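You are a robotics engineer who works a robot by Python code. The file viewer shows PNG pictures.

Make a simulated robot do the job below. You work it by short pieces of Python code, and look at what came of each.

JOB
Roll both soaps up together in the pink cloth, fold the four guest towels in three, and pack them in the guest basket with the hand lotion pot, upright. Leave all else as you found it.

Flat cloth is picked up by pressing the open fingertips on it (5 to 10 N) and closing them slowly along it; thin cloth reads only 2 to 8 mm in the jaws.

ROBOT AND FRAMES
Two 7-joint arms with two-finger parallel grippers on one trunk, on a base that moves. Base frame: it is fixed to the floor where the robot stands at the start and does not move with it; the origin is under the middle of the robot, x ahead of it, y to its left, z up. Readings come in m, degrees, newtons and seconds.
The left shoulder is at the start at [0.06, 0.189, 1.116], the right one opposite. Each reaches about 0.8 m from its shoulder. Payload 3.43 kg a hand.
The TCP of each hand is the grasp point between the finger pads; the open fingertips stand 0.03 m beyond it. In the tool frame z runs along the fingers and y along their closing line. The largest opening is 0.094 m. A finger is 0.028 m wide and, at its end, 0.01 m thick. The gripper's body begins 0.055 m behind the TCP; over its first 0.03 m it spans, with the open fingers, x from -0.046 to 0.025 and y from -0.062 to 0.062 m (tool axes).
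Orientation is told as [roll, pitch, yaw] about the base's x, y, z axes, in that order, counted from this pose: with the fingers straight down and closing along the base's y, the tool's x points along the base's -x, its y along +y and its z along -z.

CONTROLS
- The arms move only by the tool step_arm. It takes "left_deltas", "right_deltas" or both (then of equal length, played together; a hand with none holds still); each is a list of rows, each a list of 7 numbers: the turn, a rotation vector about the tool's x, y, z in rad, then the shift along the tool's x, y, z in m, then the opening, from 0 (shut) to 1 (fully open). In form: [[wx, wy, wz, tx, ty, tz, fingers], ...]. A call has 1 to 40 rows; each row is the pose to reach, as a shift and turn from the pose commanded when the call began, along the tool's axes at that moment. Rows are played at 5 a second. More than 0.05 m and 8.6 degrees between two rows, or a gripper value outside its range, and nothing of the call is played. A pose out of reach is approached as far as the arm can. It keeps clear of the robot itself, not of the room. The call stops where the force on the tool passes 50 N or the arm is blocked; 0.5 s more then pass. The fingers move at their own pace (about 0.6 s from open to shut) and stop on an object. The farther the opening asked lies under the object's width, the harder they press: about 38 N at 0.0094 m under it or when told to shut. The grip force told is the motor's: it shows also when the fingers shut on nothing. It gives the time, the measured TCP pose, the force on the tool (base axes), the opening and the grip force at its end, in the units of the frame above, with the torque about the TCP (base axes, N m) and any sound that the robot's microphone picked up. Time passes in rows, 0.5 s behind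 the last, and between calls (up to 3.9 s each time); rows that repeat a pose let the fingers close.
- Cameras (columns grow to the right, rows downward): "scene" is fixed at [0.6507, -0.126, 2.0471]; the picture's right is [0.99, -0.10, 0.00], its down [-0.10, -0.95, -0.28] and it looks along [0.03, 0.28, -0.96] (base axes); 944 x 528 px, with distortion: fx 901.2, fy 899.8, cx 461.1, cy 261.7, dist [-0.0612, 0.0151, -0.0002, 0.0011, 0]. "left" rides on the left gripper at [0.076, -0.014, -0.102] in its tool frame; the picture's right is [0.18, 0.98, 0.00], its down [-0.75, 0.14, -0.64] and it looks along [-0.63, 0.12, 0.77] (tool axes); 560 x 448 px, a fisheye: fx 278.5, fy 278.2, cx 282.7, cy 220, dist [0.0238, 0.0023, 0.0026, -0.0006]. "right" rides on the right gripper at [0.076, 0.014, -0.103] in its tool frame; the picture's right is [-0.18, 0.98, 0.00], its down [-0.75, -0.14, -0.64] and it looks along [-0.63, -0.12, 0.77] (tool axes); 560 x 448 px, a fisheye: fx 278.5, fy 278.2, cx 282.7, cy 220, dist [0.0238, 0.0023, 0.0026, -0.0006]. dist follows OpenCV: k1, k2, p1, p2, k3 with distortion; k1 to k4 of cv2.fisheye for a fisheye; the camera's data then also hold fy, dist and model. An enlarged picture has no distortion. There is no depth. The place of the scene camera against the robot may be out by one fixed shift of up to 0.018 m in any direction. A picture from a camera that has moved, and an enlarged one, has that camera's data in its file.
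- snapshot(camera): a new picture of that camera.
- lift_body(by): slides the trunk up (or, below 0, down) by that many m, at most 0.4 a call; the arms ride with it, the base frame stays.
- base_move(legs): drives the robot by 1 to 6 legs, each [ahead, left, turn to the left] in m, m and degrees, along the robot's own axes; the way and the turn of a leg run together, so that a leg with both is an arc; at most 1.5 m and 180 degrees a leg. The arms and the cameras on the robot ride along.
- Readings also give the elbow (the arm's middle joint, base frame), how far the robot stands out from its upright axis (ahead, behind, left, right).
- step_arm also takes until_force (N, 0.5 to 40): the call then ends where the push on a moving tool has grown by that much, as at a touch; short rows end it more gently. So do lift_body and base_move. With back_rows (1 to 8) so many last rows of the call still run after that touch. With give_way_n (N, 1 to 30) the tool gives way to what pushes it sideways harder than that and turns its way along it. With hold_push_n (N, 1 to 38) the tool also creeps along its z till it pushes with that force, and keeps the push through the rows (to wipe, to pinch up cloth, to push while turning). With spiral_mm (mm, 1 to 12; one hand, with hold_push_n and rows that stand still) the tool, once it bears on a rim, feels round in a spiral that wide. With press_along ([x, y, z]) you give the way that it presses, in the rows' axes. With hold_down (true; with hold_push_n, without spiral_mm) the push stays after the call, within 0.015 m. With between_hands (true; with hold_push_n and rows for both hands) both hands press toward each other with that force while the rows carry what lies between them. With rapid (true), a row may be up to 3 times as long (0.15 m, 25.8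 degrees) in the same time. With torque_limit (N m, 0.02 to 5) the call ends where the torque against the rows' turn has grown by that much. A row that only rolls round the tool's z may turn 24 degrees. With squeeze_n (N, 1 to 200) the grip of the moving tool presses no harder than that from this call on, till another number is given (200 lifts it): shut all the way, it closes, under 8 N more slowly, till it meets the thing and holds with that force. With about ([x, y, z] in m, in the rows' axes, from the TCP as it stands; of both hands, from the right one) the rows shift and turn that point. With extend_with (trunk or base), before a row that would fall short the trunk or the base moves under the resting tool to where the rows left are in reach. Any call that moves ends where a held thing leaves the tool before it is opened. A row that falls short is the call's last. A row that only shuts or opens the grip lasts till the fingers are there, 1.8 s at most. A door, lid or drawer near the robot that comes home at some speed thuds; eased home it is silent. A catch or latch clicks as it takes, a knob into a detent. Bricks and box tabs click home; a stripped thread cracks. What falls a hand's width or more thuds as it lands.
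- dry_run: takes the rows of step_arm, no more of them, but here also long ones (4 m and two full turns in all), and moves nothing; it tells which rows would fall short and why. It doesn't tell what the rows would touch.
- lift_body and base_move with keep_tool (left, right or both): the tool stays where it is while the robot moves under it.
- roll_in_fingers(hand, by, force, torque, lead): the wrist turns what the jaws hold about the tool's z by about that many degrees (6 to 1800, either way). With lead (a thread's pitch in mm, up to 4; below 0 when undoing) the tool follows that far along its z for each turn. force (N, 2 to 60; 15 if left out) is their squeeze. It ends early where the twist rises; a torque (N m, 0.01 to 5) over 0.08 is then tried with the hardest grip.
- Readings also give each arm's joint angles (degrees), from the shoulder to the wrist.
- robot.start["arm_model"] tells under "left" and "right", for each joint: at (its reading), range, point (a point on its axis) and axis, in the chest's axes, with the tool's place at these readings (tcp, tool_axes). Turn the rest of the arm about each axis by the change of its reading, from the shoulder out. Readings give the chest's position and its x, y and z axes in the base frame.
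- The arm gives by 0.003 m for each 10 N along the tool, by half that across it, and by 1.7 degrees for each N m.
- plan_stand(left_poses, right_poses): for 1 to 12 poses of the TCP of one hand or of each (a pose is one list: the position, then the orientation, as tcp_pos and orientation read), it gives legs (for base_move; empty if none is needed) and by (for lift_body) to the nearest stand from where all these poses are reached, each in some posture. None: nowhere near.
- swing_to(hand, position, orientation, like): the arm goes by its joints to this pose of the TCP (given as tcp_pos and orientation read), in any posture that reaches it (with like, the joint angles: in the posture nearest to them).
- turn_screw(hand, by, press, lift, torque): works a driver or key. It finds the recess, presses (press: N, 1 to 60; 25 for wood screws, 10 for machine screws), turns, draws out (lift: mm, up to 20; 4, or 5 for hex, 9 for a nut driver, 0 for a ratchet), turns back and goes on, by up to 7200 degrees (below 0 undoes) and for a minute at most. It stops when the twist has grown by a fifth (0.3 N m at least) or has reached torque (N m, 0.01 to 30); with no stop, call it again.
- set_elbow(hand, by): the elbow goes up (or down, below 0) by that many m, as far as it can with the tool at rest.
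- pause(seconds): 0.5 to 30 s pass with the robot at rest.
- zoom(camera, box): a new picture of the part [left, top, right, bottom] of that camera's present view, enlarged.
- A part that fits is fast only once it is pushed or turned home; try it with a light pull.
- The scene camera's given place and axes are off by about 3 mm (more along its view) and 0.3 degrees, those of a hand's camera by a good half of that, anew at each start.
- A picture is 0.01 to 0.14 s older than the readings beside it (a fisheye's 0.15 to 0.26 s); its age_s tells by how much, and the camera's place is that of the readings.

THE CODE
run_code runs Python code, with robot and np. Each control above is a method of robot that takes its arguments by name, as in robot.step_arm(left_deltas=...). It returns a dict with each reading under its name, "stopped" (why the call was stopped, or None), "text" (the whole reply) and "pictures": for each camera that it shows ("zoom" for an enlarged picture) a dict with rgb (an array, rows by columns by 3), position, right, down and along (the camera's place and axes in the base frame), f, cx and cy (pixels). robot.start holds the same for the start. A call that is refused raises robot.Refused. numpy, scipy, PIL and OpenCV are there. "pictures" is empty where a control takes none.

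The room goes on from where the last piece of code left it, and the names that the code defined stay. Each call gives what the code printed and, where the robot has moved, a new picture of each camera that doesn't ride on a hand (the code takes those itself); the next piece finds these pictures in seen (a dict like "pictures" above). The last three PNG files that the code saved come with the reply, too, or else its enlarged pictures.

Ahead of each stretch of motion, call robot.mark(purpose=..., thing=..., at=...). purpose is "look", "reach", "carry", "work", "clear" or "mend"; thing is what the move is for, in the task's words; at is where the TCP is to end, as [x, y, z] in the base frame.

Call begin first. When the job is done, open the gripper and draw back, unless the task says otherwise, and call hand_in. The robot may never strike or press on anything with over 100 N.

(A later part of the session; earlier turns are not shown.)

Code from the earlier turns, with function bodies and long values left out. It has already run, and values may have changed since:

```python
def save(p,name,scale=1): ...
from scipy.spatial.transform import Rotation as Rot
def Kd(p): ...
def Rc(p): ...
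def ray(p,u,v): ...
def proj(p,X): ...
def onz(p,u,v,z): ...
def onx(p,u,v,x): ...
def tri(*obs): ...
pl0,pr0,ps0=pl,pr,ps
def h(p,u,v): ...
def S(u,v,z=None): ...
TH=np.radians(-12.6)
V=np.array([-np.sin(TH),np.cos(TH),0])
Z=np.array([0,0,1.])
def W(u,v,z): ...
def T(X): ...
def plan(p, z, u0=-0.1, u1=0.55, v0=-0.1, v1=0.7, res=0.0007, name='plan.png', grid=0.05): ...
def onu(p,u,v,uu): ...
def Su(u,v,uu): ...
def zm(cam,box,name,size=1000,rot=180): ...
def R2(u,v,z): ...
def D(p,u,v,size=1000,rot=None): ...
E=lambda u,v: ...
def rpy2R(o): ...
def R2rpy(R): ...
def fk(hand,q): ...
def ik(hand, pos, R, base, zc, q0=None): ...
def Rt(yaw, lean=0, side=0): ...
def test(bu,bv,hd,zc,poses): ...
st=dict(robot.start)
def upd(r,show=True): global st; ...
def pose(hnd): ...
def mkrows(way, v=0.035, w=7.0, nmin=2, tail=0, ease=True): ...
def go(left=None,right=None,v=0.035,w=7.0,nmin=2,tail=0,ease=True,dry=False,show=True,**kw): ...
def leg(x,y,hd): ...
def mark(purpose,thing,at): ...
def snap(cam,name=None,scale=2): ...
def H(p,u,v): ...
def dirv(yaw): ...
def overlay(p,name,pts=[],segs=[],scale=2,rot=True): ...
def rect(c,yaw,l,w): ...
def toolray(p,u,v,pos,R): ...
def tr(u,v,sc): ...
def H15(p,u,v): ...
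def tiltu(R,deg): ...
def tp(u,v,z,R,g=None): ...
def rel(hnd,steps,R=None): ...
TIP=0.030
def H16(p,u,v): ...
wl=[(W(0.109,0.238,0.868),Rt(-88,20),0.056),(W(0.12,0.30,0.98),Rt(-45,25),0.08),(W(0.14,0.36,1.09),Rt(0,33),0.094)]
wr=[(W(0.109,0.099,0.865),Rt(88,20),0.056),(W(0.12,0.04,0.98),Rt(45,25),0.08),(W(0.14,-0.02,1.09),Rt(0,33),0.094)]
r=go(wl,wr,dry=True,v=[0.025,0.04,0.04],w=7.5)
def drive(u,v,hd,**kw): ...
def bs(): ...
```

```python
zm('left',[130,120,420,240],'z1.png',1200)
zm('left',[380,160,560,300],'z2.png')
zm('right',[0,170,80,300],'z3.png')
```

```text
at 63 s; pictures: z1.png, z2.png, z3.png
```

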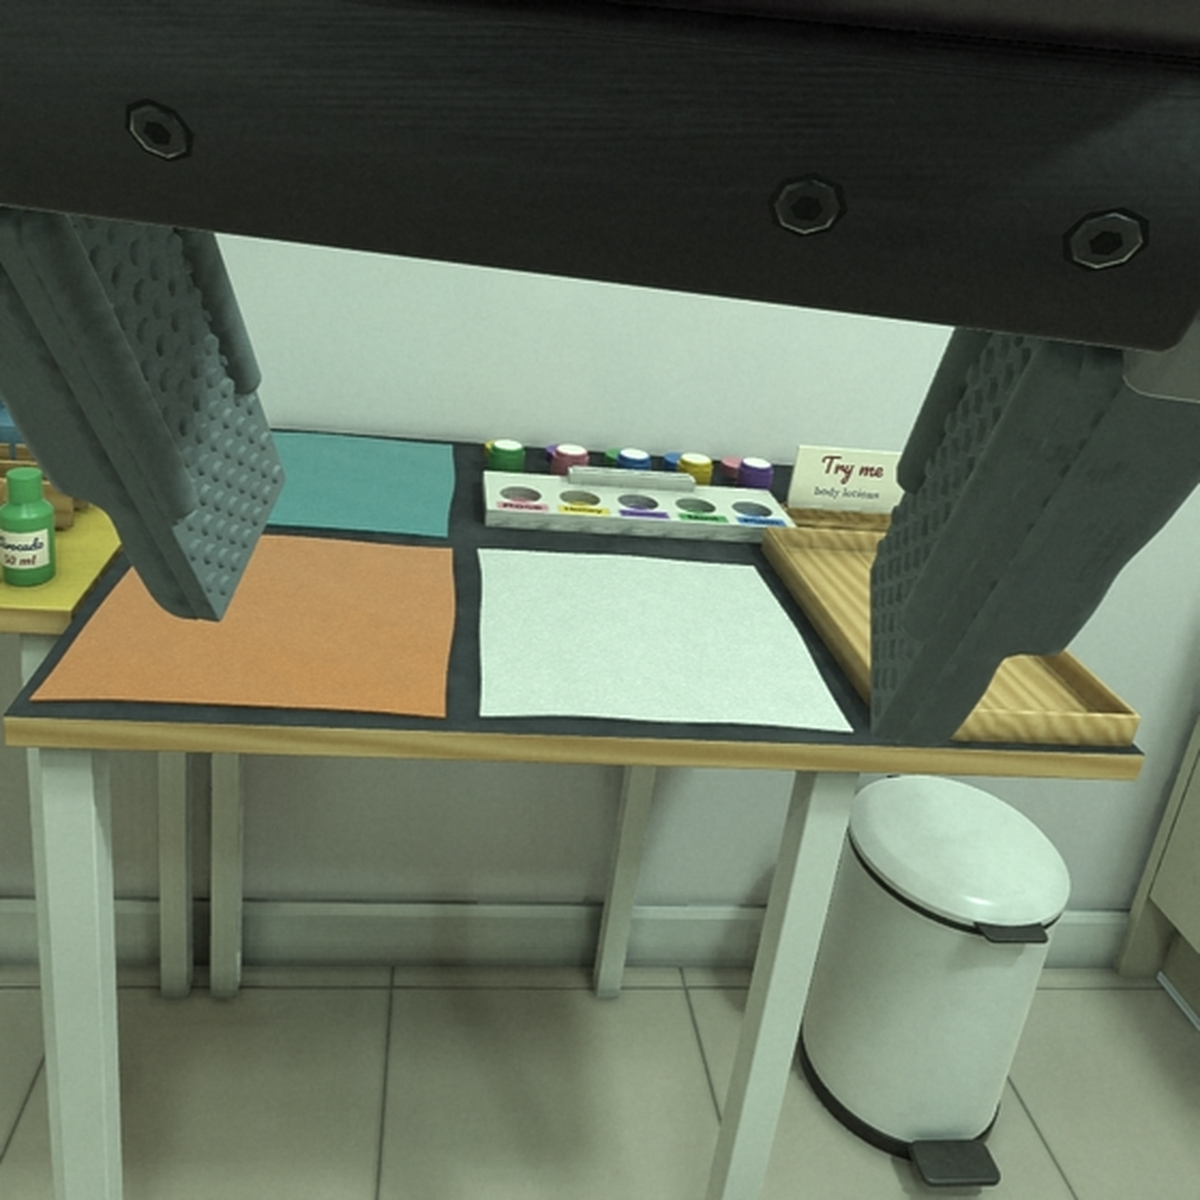

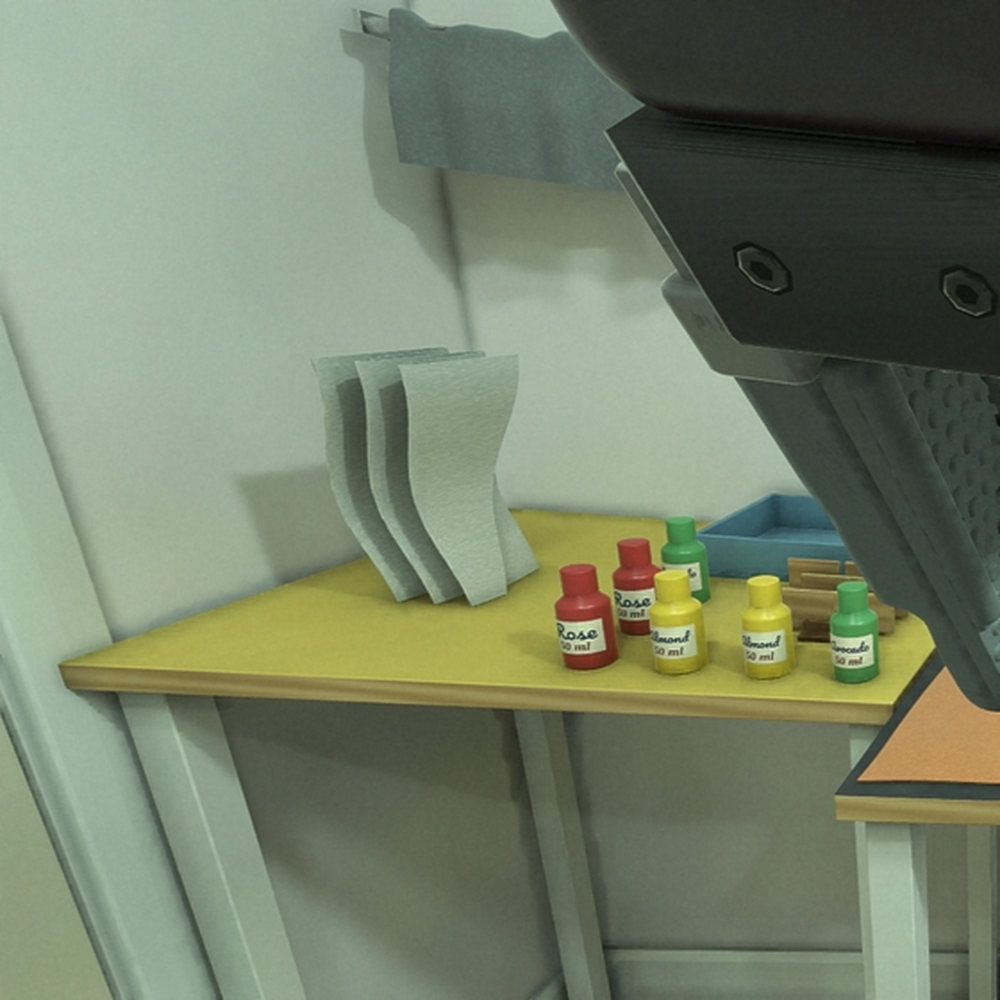

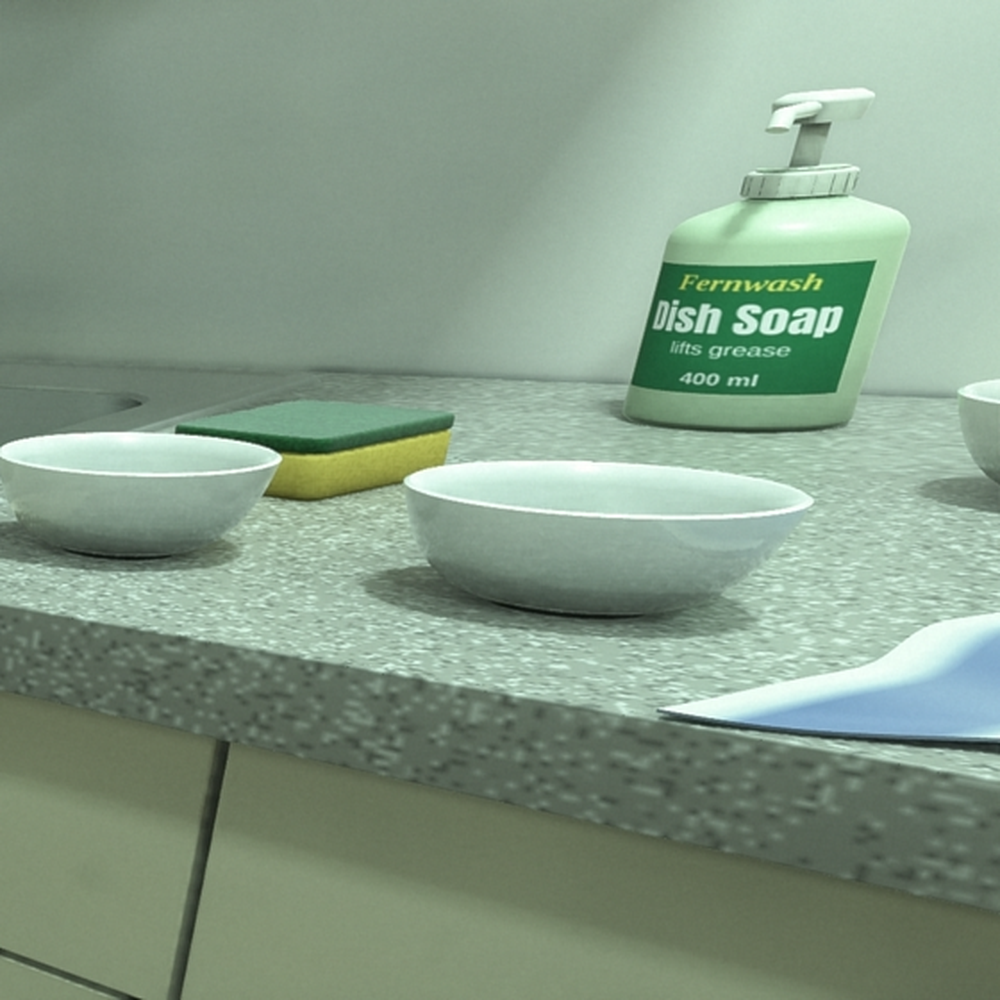

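```python
mark('look','guest towels',W(-0.9,0.2,1.09))
drive(-0.475,0.021,160)
pl=snap('left','l.png');pr=snap('right','r.png')
```

```text
t 66.8 stopped None
  left T [-0.9606 -0.0055  1.0906] rpy [-0.2, -33.1, 147.9] F [1.8, -0.2, 0.7] w 0.0936 gf 0.3 q [-0.1, 4.4, 2.2, 129.0, 1.2, 11.1, -1.2]
  right T [-0.8315  0.3547  1.0898] rpy [0.4, -33.3, 147.6] F [1.6, 0.1, -0.5] w 0.0933 gf 0.0 q [1.5, 6.8, -2.7, 132.4, 5.4, 10.2, -6.2]
base T [-0.4733  0.0243] hd 160.6 chest z 1.1199
at 67 s; pictures: scene, l.png, r.png
```

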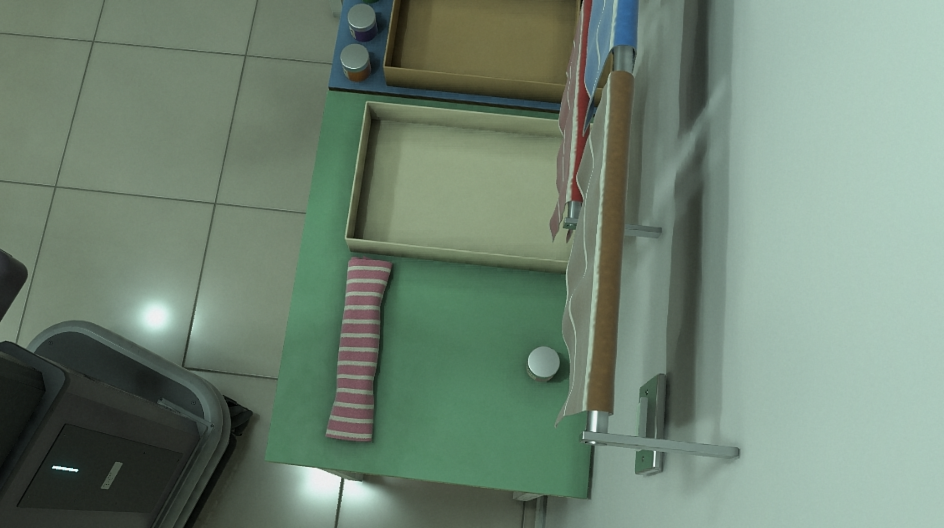

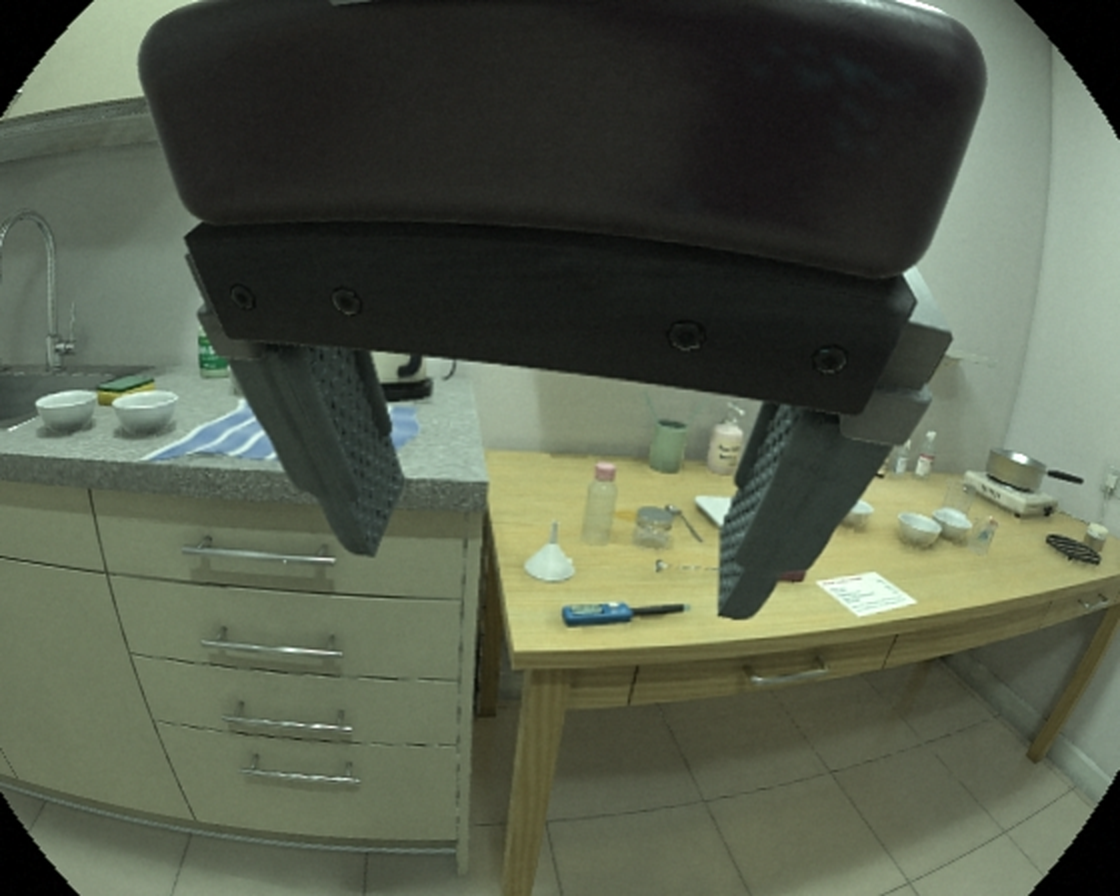

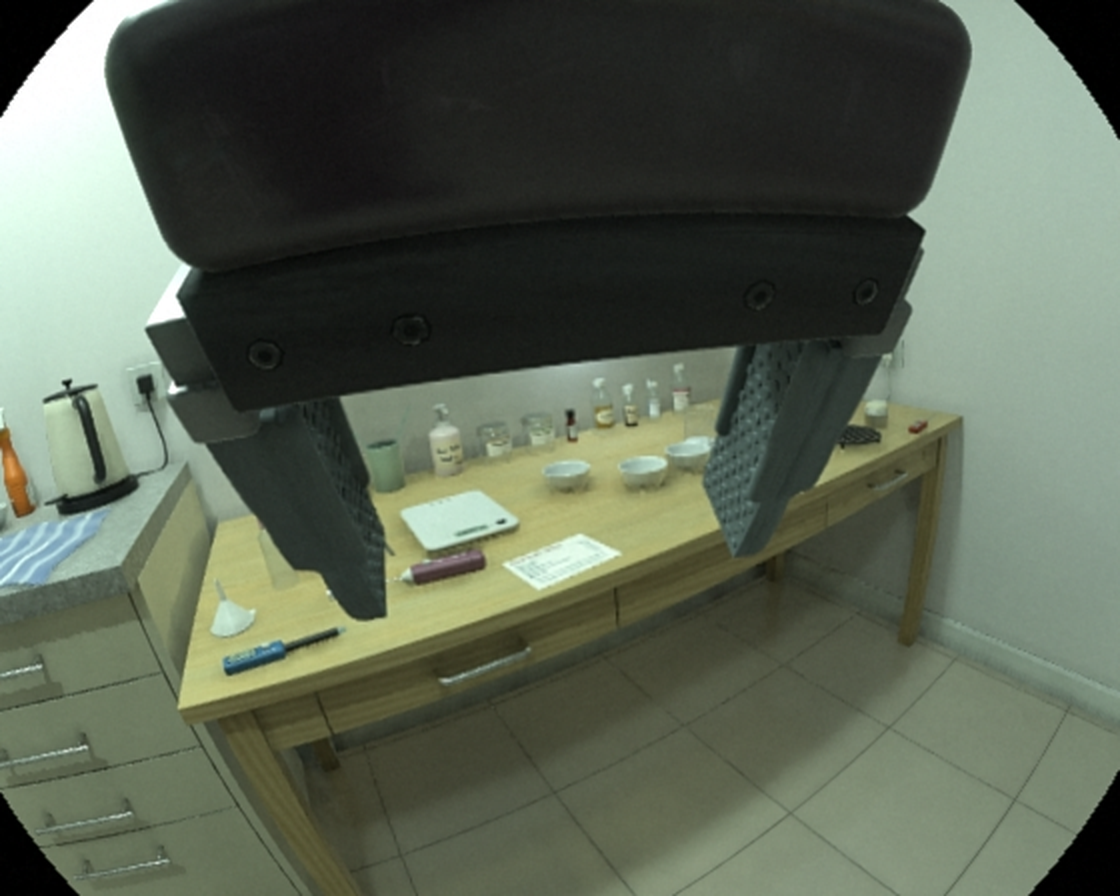

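```python
mark('look','guest towels',W(-0.2,0.5,1.09))
drive(-0.50,0.15,55)
pl=snap('left','l.png');pr=snap('right','r.png')
```

```text
t 71.5 stopped None
  left T [-0.4013  0.6265  1.0905] rpy [-0.2, -33.1, 43.1] F [-0.9, -1.8, 0.5] w 0.0936 gf 0.0 q [-0.1, 4.4, 2.2, 129.0, 1.2, 11.1, -1.2]
  right T [-0.0855  0.41    1.0895] rpy [0.4, -33.3, 42.8] F [-0.1, -1.7, -0.5] w 0.0933 gf 0.0 q [1.4, 6.8, -2.7, 132.4, 5.4, 10.2, -6.1]
base T [-0.4999  0.1483] hd 55.9 chest z 1.1202
at 72 s; pictures: scene, l.png, r.png
```

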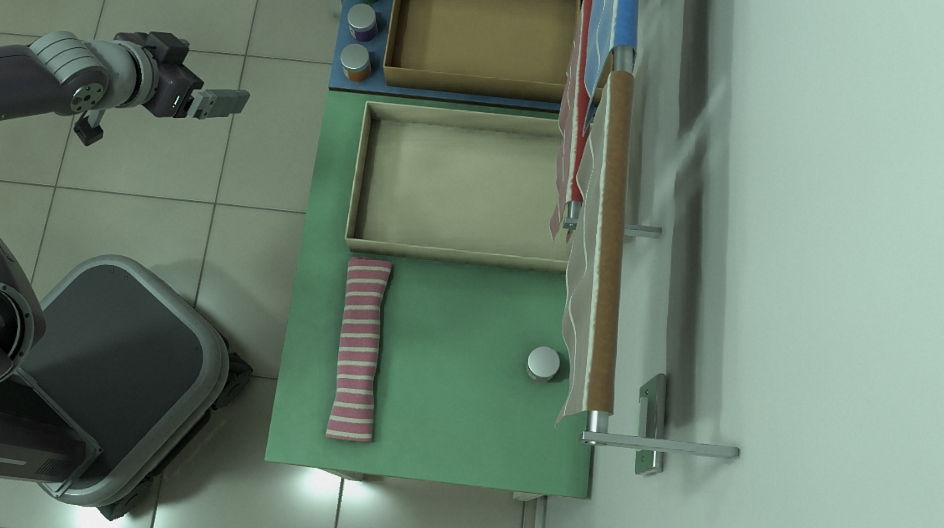

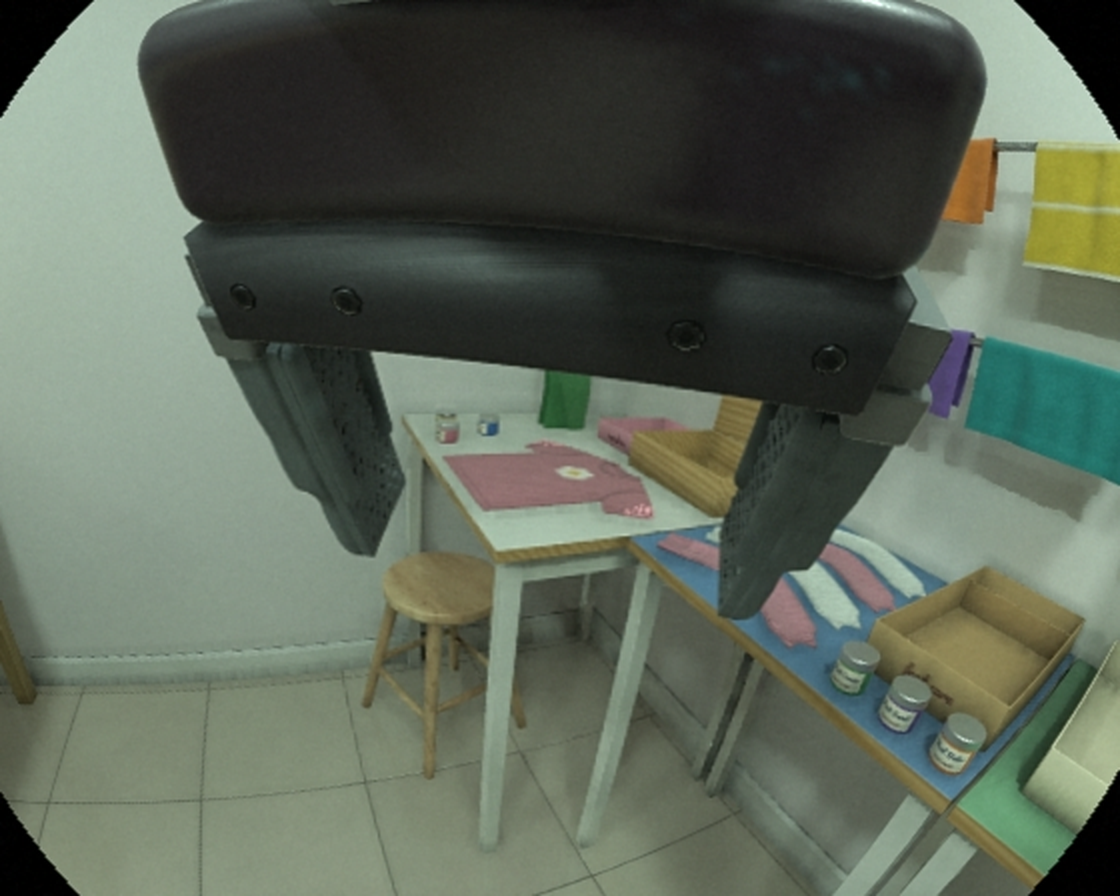

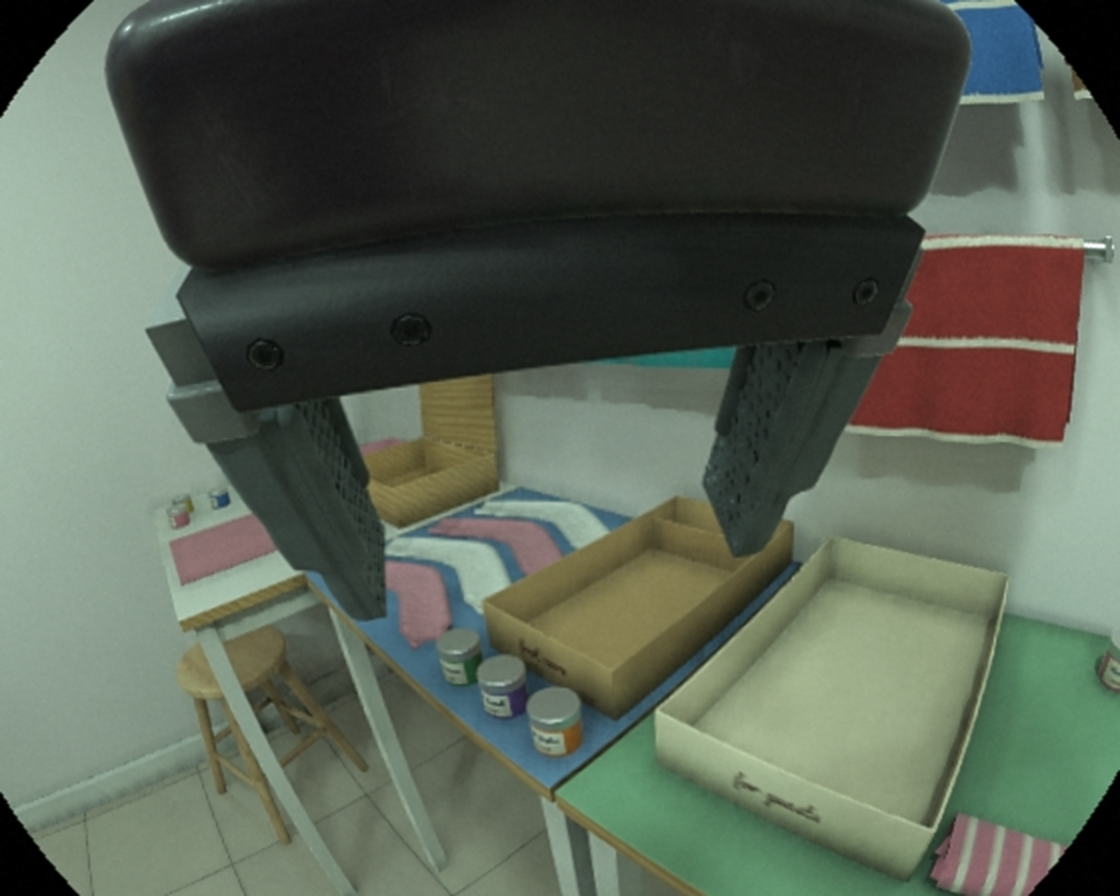

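```python
pl2,pr2=pl,pr
za=zm('left',[0,290,100,400],'z1.png')
zb=zm('right',[0,200,150,448],'z2.png')
zc=zm('right',[0,380,90,448],'z3.png')
```

```text
at 72 s; pictures: z1.png, z2.png, z3.png
```

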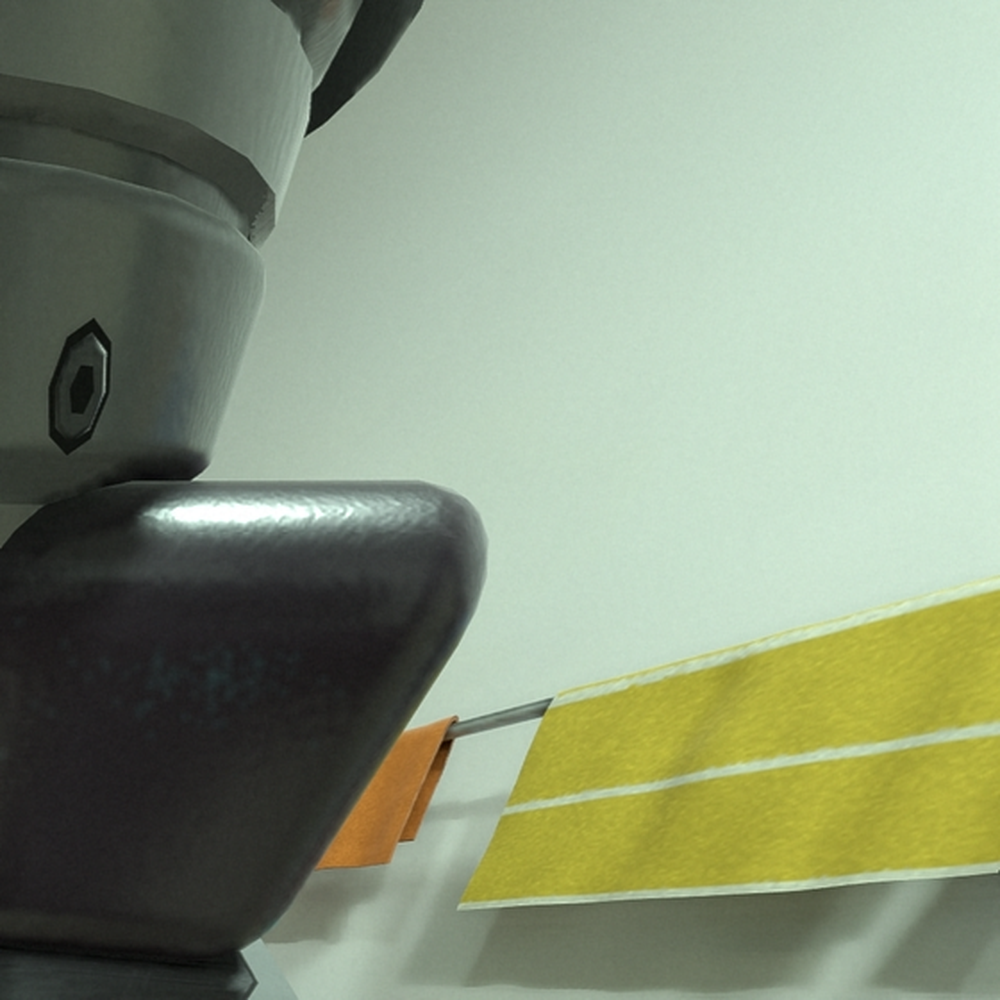

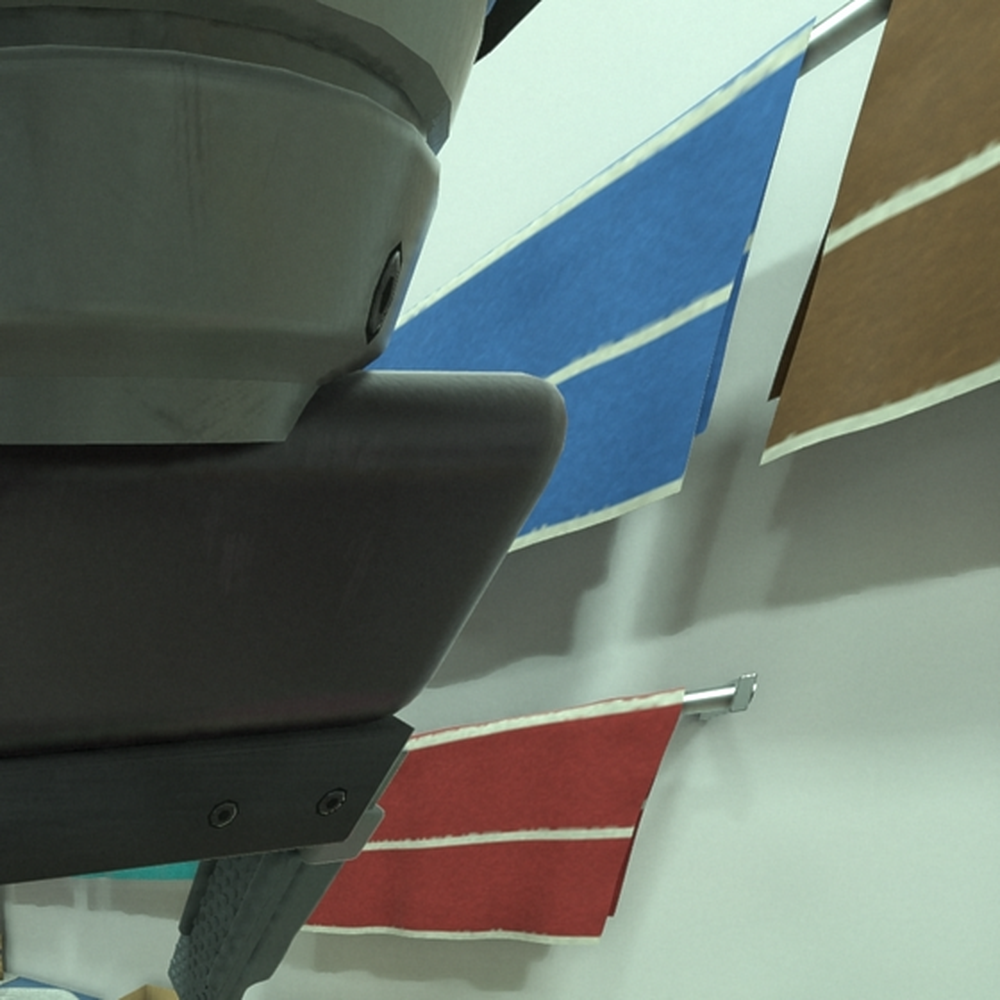

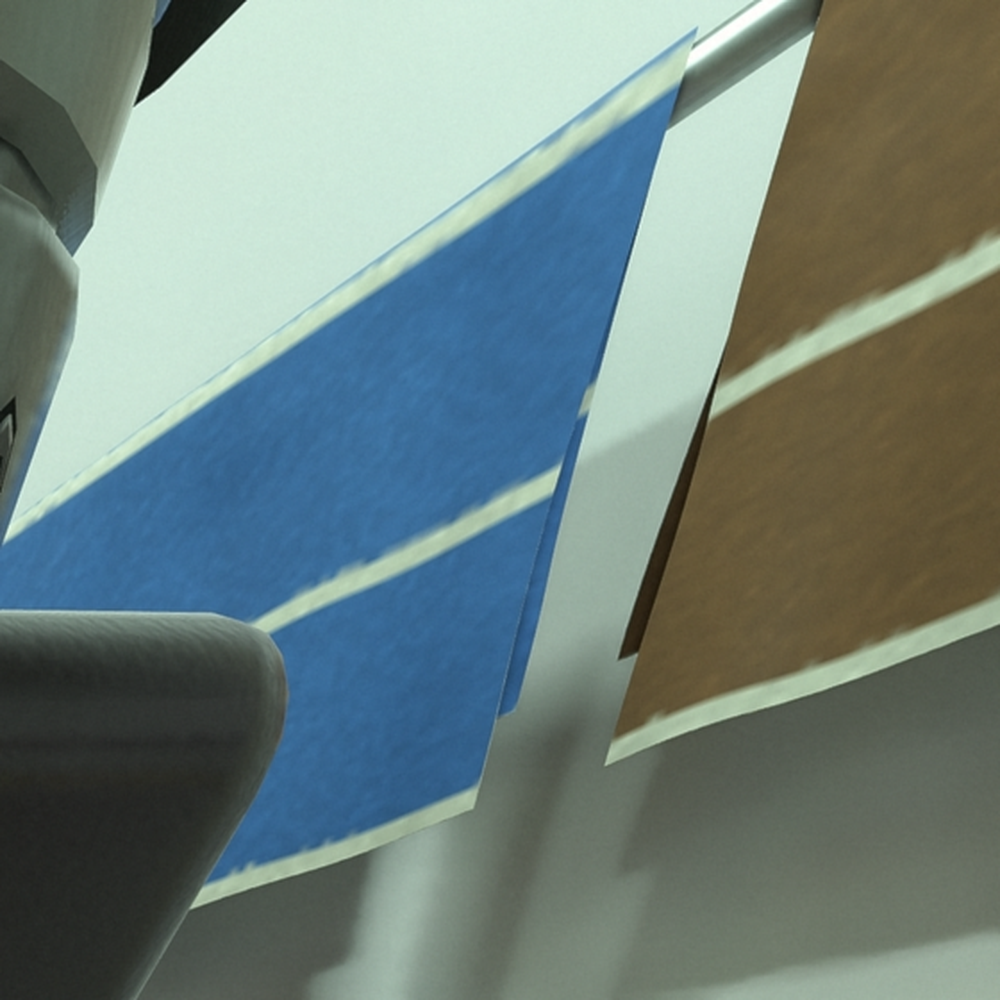

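```python
def pt(nm,*o):
    X,e=tri(*o);print(nm,T(X),e);return X
pt('blue top right',D(zb,813,22),h(ps0,1248,92))
pt('red top right',D(zb,684,691),h(ps0,1146,402))
pt('lower bracket end',D(zb,750,692),h(ps0,1142,452))
pt('red bottom right',D(zb,600,942),h(ps0,1107,480))
pt('blue bottom right',D(zb,680,492),h(ps0,1170,268))
for uu in (0.345,0.355,0.365):
    print(uu)
    for nm,o in dict(brownBL=D(zb,761,464),brownstripeL=D(zb,828,243),blueBR=D(zb,680,492),bluestripe=D(zb,730,292),yelTL=D(za,556,692),yelBL=D(za,458,910),yelBR=D(za,995,872),orTR=D(za,456,716)).items(): print('   ',nm,T(onu(*o,uu)))
for uu in (0.355,0.365,0.375):
    print(uu,'brown top ends',T(Su(1200,821,uu)),T(Su(1243,143,uu)),'bracket',T(Su(1185,880,uu)))
```

```text
blue top right [0.3626 0.2901 1.4607] [0.0048, 0.0048]
red top right [0.3593 0.2752 1.1677] [0.0066, 0.0066]
lower bracket end [0.3599 0.2503 1.1609] [0.0064, 0.0064]
red bottom right [0.3535 0.284  1.    ] [0.0086, 0.0086]
blue bottom right [0.356  0.2981 1.2805] [0.0075, 0.0075]
0.345
    brownBL [0.345  0.2659 1.274 ]
    brownstripeL [0.345  0.2649 1.3585]
    blueBR [0.345  0.2919 1.2742]
    bluestripe [0.345  0.2919 1.3591]
    yelTL [0.345  0.7862 1.454 ]
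    yelBL [0.345  0.792  1.2755]
    yelBR [0.345  0.5541 1.2798]
    orTR [0.345  0.851  1.4569]
0.355
    brownBL [0.355  0.2649 1.2768]
    brownstripeL [0.355  0.2638 1.3629]
    blueBR [0.355  0.2914 1.277 ]
    bluestripe [0.355  0.2913 1.3636]
    yelTL [0.355  0.7895 1.4579]
    yelBL [0.355  0.7954 1.2773]
    yelBR [0.355  0.5545 1.2816]
    orTR [0.355  0.8552 1.4609]
0.365
    brownBL [0.365  0.2638 1.2795]
    brownstripeL [0.365  0.2628 1.3673]
    blueBR [0.365  0.2909 1.2797]
    bluestripe [0.365  0.2908 1.368 ]
    yelTL [0.365  0.7929 1.4619]
    yelBL [0.365  0.7988 1.279 ]
    yelBR [0.365  0.5549 1.2834]
    orTR [0.365  0.8593 1.4649]
0.355 brown top ends [0.355  0.0187 1.5265] [0.355  0.248  1.5078] bracket [0.355  0.0038 1.5042]
0.365 brown top ends [0.365  0.0289 1.4538] [0.365  0.2902 1.4325] bracket [0.365  0.0119 1.4284]
0.375 brown top ends [0.375  0.0391 1.3812] [0.375  0.3324 1.3572] bracket [0.375  0.02   1.3526]
at 72 s; pictures: none, as the robot has not moved
```

```python
def Rel(el,az=0,cam=1):
    # fingers pointing at elevation el, azimuth az (table frame); closing line in the upright plane; camera to the left (cam=1)
    return Rot.from_euler('z',az,degrees=True).as_matrix()@Rot.from_rotvec(-V*np.radians(el+90)).as_matrix()@Rt(-90*cam)
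def tcp(u,v,z,R): return T(W(u,v,z)-TIP*R[:,2])
def test(bu,bv,hd,zc,poses):
    b=W(bu,bv,0);base=(b[0],b[1],hd+np.degrees(TH))
    for nm,hand,p,R in poses:
        best=None
        for j6 in (30,-60):
            for j7 in (-80,80):
                q,e,mg=ik(hand,W(*p),R,base,zc,[0,45,25,80,0,j6,j7])
                sc=e+abs(q[4])/200
                if best is None or sc<best[0]: best=(sc,q,e,mg)
        _,q,e,mg=best
        print('  %-12s %-5s err %.1f margin %.0f'%(nm,hand,e,mg),q.round(0))
def both(nm,u,vc,z,el,toe=10,sp=0.18):
    Rl=Rel(el,-toe);Rr=Rel(el,toe)
    return [(nm,'left',tcp(u,vc+sp/2,z,Rl),Rl),(nm,'right',tcp(u,vc-sp/2,z,Rr),Rr)]
for zc in (1.12,1.22):
    print('zc',zc,'roll');test(-0.32,0.38,0,zc,[('roll','left',(0.108,0.17,0.816),Rt(-90)),('rim','left',(0.22,0.35,0.92),Rt(-135)),('basket','left',(0.245,0.486,0.82),Rt(-180)),('roll','left',(0.108,0.17,0.816),Rt(90)),('basket','left',(0.245,0.486,0.82),Rt(0))])
    print('red');test(-0.38,0.40,0,zc,both('hem',0.362,0.405,1.018,30)+both('pull',0.06,0.405,1.28,-15))
    print('upper');test(-0.40,0.15,0,zc,both('hem',0.362,0.15,1.30,40)+both('pull',0.08,0.15,1.2,-30)+both('lay',0.27,0.17,0.80,-65)+both('pinch',0.15,0.17,0.78,-90,0))
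    print('basket');test(-0.28,0.22,35,zc,[('top','right',tcp(0.28,0.40,1.07,Rt(0,12)),Rt(0,12)),('top','left',tcp(0.11,0.40,1.07,Rt(0,12)),Rt(0,12)),('low','right',tcp(0.28,0.45,0.80,Rt(0,5)),Rt(0,5)),('low','left',tcp(0.11,0.45,0.80,Rt(0,5)),Rt(0,5))])
```

```text
zc 1.12 roll
  roll         left  err 0.0 margin 5 [-47.  74.   1.  55.   0.  50. -43.]
  rim          left  err 0.0 margin 1 [ -24.   59.    1.   67.    0.   54. -111.]
  basket       left  err 0.0 margin 1 [  -9.   67.    4.   67.    0.   42. -171.]
  roll         left  err 0.0 margin 6 [-47.  74.   1.  55.   0.  49. 137.]
  basket       left  err 0.0 margin 13 [-9. 67.  4. 67.  0. 42.  9.]
red
  hem          left  err 0.0 margin 32 [ -7.  73.  31.  39.  -3. -83. -88.]
  hem          right err 0.0 margin 32 [ -8.  73.  30.  40.  -2. -83.  91.]
  pull         left  err 0.0 margin 0 [ -19.  -18.   -9.  143.   38.  -14. -125.]
  pull         right err 0.0 margin 0 [-22. -18.  -8. 142.  48. -16.  46.]
upper
  hem          left  err 0.0 margin 46 [ -7.  47.  23.  49.  -2. -69. -87.]
  hem          right err 0.0 margin 46 [ -7.  47.  22.  50.  -2. -69.  92.]
  pull         left  err 0.0 margin 11 [ -16.   -7.   -2.  134.   52.   -6. -139.]
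  pull         right err 0.0 margin 10 [-16.  -8.  -0. 133.  55.  -6.  38.]
  lay          left  err 0.0 margin 37 [ -7.  65.  13.  59.   4.  18. -97.]
  lay          right err 0.0 margin 35 [-11.  67.  11.  57.  -2.  20.  93.]
  pinch        left  err 0.0 margin 17 [ -9.  65.   6.  72.   0.  38. -81.]
  pinch        right err 0.0 margin 15 [-14.  67.   5.  69.  -0.  40. 104.]
basket
  top          right err 7.7 margin 0 [ -5.  38. -12.  89.  -9.  55.  45.]
  top          left  err 0.0 margin 6 [-36.  21.   1.  97.  -0.  49.   1.]
  low          right err 0.0 margin 14 [-8. 66.  4. 65. -5. 41. 46.]
  low          left  err 0.0 margin 34 [-29.  51.  12.  91.   2.  21.  -7.]
zc 1.22 roll
  roll         left  err 0.0 margin 6 [-47.  94.  -2.  39.   0.  49. -43.]
  rim          left  err 0.0 margin 9 [ -24.   70.    3.   62.    0.   46. -111.]
  basket       left  err 0.0 margin 1 [  -9.   83.    4.   55.    0.   38. -171.]
  roll         left  err 0.0 margin 6 [-47.  94.  -2.  39.   0.  49. 137.]
  basket       left  err 0.0 margin 16 [-9. 83.  4. 55.  0. 39.  9.]
red
  hem          left  err 0.0 margin 29 [ -7. 107.   3.  32.  -3. -81. -88.]
  hem          right err 0.0 margin 28 [ -8. 107.   2.  31.  -2. -81.  91.]
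  pull         left  err 0.0 margin 0 [-19. -18.  14. 146.  14. -38. -99.]
  pull         right err 0.0 margin 1 [-22. -17.  14. 146.  19. -38.  78.]
upper
  hem          left  err 0.0 margin 37 [ -7.  58.  27.  43.  -2. -78. -88.]
  hem          right err 0.0 margin 37 [ -7.  58.  26.  44.  -2. -78.  92.]
  pull         left  err 0.0 margin 12 [-16.  -5.  18. 135.  11. -28. -97.]
  pull         right err 0.0 margin 12 [-16.  -5.  18. 135.  12. -27.  83.]
  lay          left  err 0.0 margin 36 [ -7.  84.  10.  46.   5.  16. -98.]
  lay          right err 0.0 margin 34 [-11.  86.   8.  44.  -2.  18.  93.]
  pinch        left  err 0.0 margin 21 [ -9.  81.   6.  59.   0.  34. -81.]
  pinch        right err 0.0 margin 19 [-14.  83.   5.  56.  -0.  36. 104.]
basket
  top          right err 0.0 margin 12 [ -5.  38.   4.  85. -11.  43.  48.]
  top          left  err 0.0 margin 24 [-36.  27.   7. 102.  -0.  31.   1.]
  low          right err 0.0 margin 18 [-8. 82.  5. 53. -6. 37. 47.]
  low          left  err 0.0 margin 40 [-29.  66.  14.  80.   2.  15.  -8.]
at 72 s; pictures: none, as the robot has not moved
```

```python
mark('reach','soap roll',W(0.109,0.169,0.816))
drive(-0.30,0.46,0)
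upd(robot.lift_body(by=0.08),False);bs()
wr=[(W(0.125,0.20,1.02),Rt(50,14),0.075),(W(0.109,0.169,0.875),Rt(90),0.064)]
r=go(None,wr+[(W(0.109,0.169,0.816),Rt(90),0.06)],dry=True)
if 'every row is in reach' in r['text']:
    go(None,wr,v=0.04,w=7.5)
    pr=snap('right');ps=snap('scene')
    overlay(pr,'r.png',[],rect(W(0.109,0.1695,0.806),90,0.174,0.04)+[(W(0.08,0.1695,0.806),W(0.14,0.1695,0.806)),(W(0,0,0.779),W(0,0.3,0.779)),(W(0,0,0.779),W(0.45,0,0.779))])
    pl=snap('left','l.png')
```

```text
t 74.5 stopped None
  left T [0.1531 0.647  1.0914] rpy [-0.2, -33.2, -12.9] F [-1.5, -0.4, 0.6] w 0.0936 gf 0.0 q [-0.1, 4.3, 2.2, 129.2, 1.3, 11.1, -1.3]
  right T [0.1498 0.2642 1.0903] rpy [0.4, -33.4, -13.2] F [-1.4, -0.8, -0.4] w 0.0933 gf 0.0 q [1.5, 6.7, -2.7, 132.5, 5.3, 10.2, -6.1]
base T [-0.2949  0.4614] hd -0.4 chest z 1.1198
base T [-0.295   0.4612] hd -0.4 chest z 1.1997
17 rows; every row is in reach
t 79.6 stopped None
  left T [0.154  0.6471 1.1708] rpy [-0.2, -33.1, -12.9] F [-1.6, -0.3, 0.8] w 0.0936 gf 0.0 q [-0.1, 4.4, 1.8, 129.4, 1.3, 11.2, -1.3]
  right T [0.109  0.1685 0.8759] rpy [0.0, 0.0, 77.5] F [0.2, -0.2, -0.1] w 0.0632 gf 0.1 q [16.4, 45.7, 21.6, 101.2, 0.2, 11.4, -106.9]
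   right joints allow a turn about the tool's z of: [280.0, -60.0]
at 80 s; pictures: scene, r.png, l.png
```

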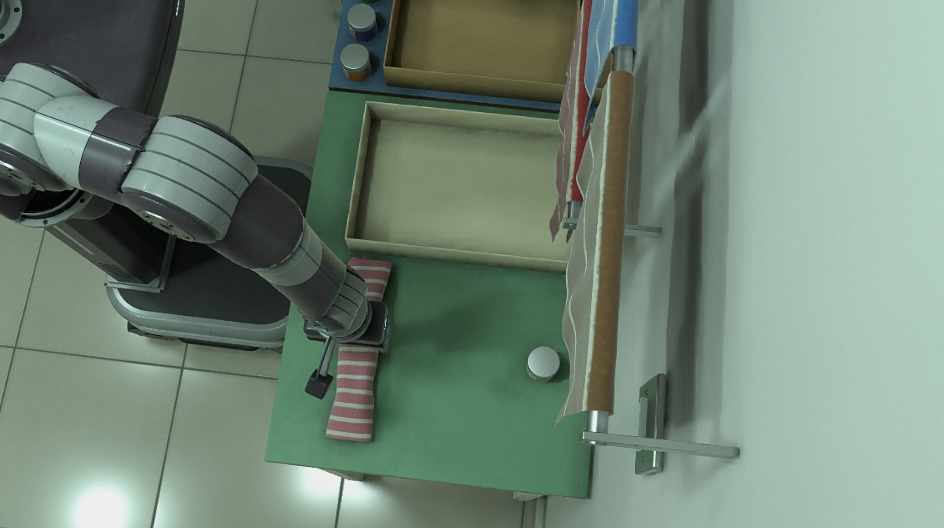

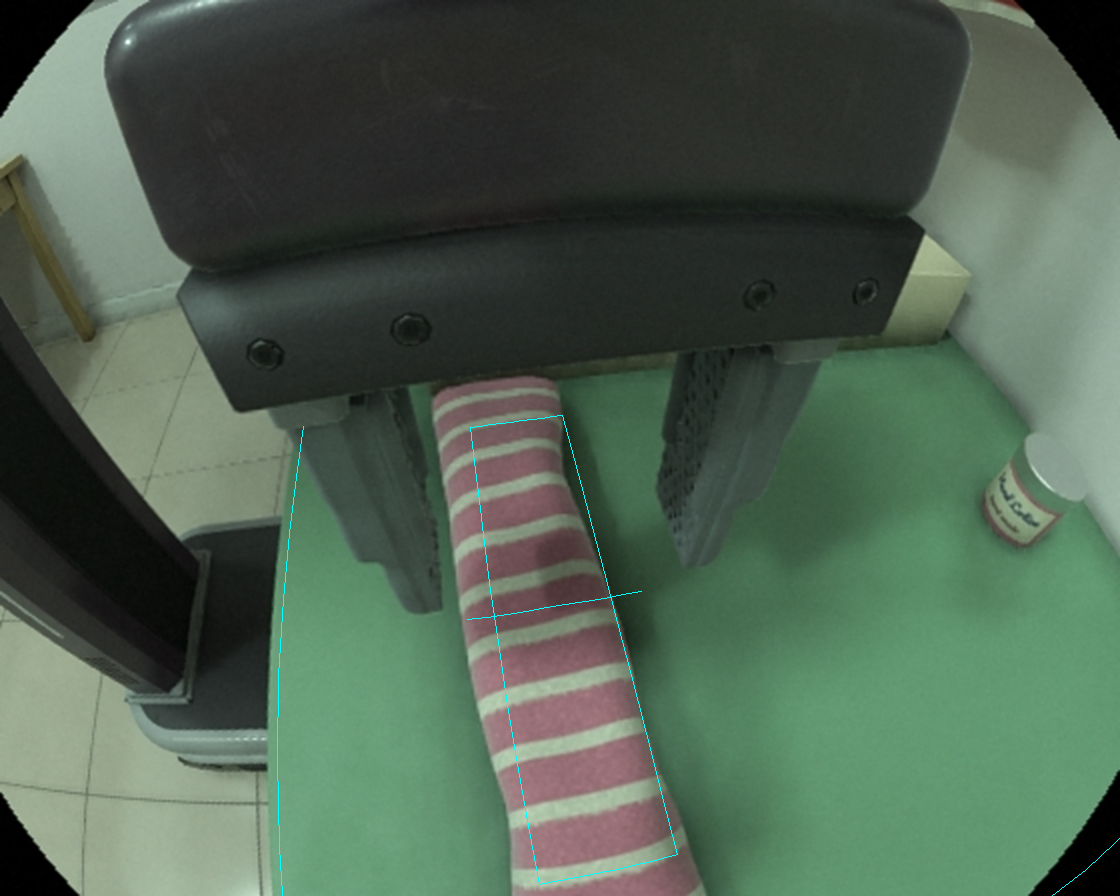

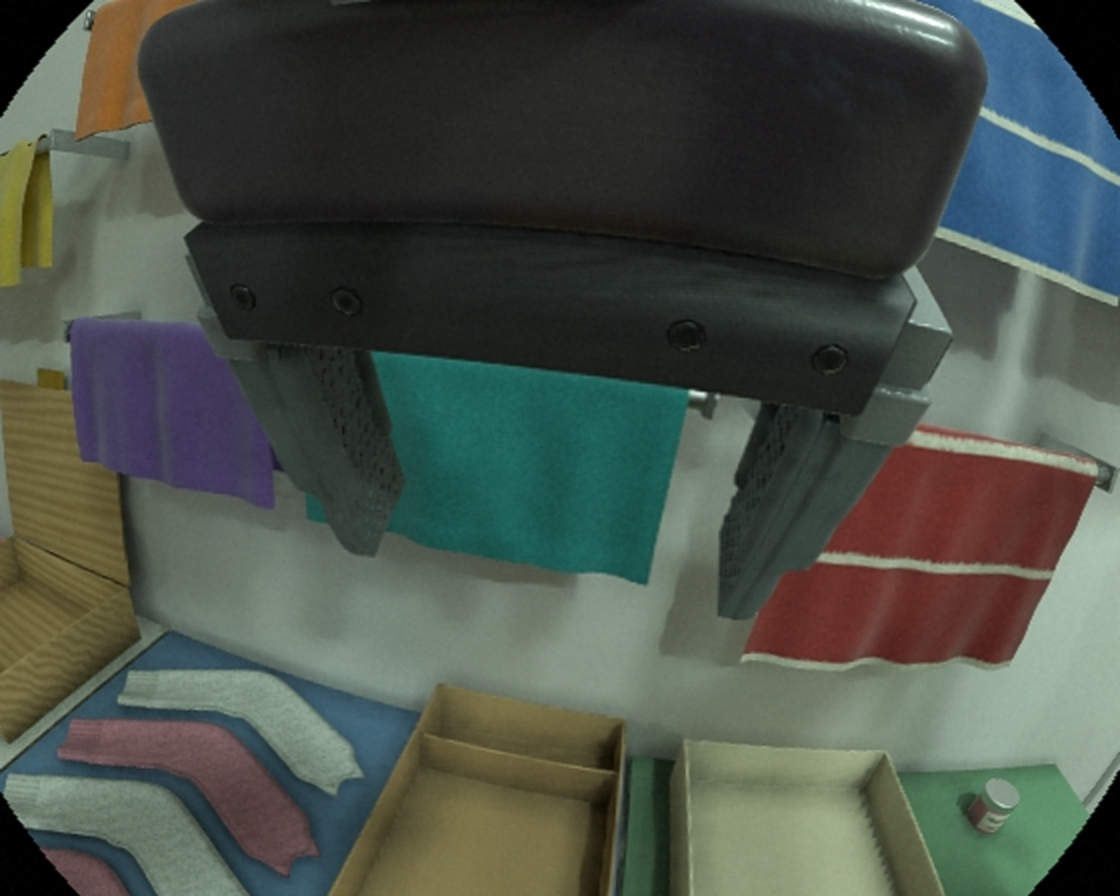

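```python
for z in (0.806,0.81):
    print(z,'mid stripe',T(onz(*H(pr,560,626),z)),'next',T(onz(*H(pr,560,574),z)),T(onz(*H(pr,570,680),z)),'sides',T(onz(*H(pr,466,630),z-0.012)),T(onz(*H(pr,613,605),z-0.005)))
print('pot top',T(onz(*H(pr,1053,468),0.826)),T(onz(*H(pl,1001,794),0.826)),'scene',T(onz(ps,543.5,361,0.826)))
print('basket far right corner bottom',T(onz(*H(pr,940,342),0.779)),'top',T(onz(*H(pr,970,277),0.833)))
print('left cam: basket far top',T(onz(*H(pl,684,740),0.835)),T(onz(*H(pl,887,752),0.835)))
for q in ((732,202),(690,478),(1130,545),(1115,240)): print('scene',T(S(*q,0.833)))
print('red hem',T(onu(*H(pl,741,661),0.355)),T(onu(*H(pl,1010,667),0.355)),'top',T(onu(*H(pl,1097,463),0.36)))
```

```text
0.806 mid stripe [0.1102 0.1618 0.806 ] next [0.1139 0.181  0.806 ] [0.1098 0.1427 0.806 ] sides [0.0782 0.1706 0.794 ] [0.1302 0.1681 0.801 ]
0.81 mid stripe [0.1098 0.1602 0.81  ] next [0.1134 0.179  0.81  ] [0.1094 0.1416 0.81  ] sides [0.0786 0.1689 0.798 ] [0.1294 0.1663 0.805 ]
pot top [0.3483 0.1679 0.826 ] [0.361 0.185 0.826] scene [0.3695 0.1752 0.826 ]
basket far right corner bottom [0.4131 0.3101 0.779 ] top [0.4143 0.3133 0.833 ]
left cam: basket far top [0.4212 0.5273 0.835 ] [0.4198 0.3119 0.835 ]
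scene [0.0705 0.532  0.833 ]
scene [0.0732 0.3149 0.833 ]
scene [0.3869 0.3026 0.833 ]
scene [0.3559 0.5347 0.833 ]
red hem [0.355  0.5227 0.9831] [0.355  0.2832 0.9913] top [0.36   0.2714 1.1658]
at 80 s; pictures: none, as the robot has not moved
```

```python
go(None,[(W(0.107,0.1645,0.835),Rt(90),0.064),(W(0.107,0.1645,0.8125),Rt(90),0.062)],v=[0.025,0.012])
if abs(st['right_ft_force'][2])<3:
    go(None,[(None,None,0.0)],nmin=1,tail=3,squeeze_n=38)
pr=snap('right','r.png',1.6)
```

```text
t 81.3 stopped None
  left T [0.1542 0.647  1.1708] rpy [-0.2, -33.1, -12.9] F [-1.7, -0.6, 1.1] w 0.0936 gf 0.1 q [-0.1, 4.4, 1.8, 129.4, 1.3, 11.2, -1.3]
  right T [0.1069 0.1649 0.8124] rpy [0.0, 0.0, 77.5] F [0.1, -0.2, 0.2] w 0.0632 gf 0.0 q [17.1, 56.1, 23.5, 93.6, 0.5, 6.6, -107.8]
   right joints allow a turn about the tool's z of: [280.0, -60.0]
t 82.6 stopped None
  left T [0.1542 0.6469 1.1708] rpy [-0.2, -33.1, -12.9] F [-1.8, -0.1, 0.8] w 0.0936 gf 0.0 q [-0.1, 4.4, 1.8, 129.4, 1.3, 11.2, -1.3]
  right T [0.1073 0.165  0.8126] rpy [0.1, -0.1, 77.5] F [-0.2, -0.4, 0.0] w 0.0384 gf 37.5 q [17.1, 56.1, 23.4, 93.5, 0.3, 6.9, -107.6]
   right joints allow a turn about the tool's z of: [280.0, -60.0]
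at 83 s; pictures: scene, r.png
```

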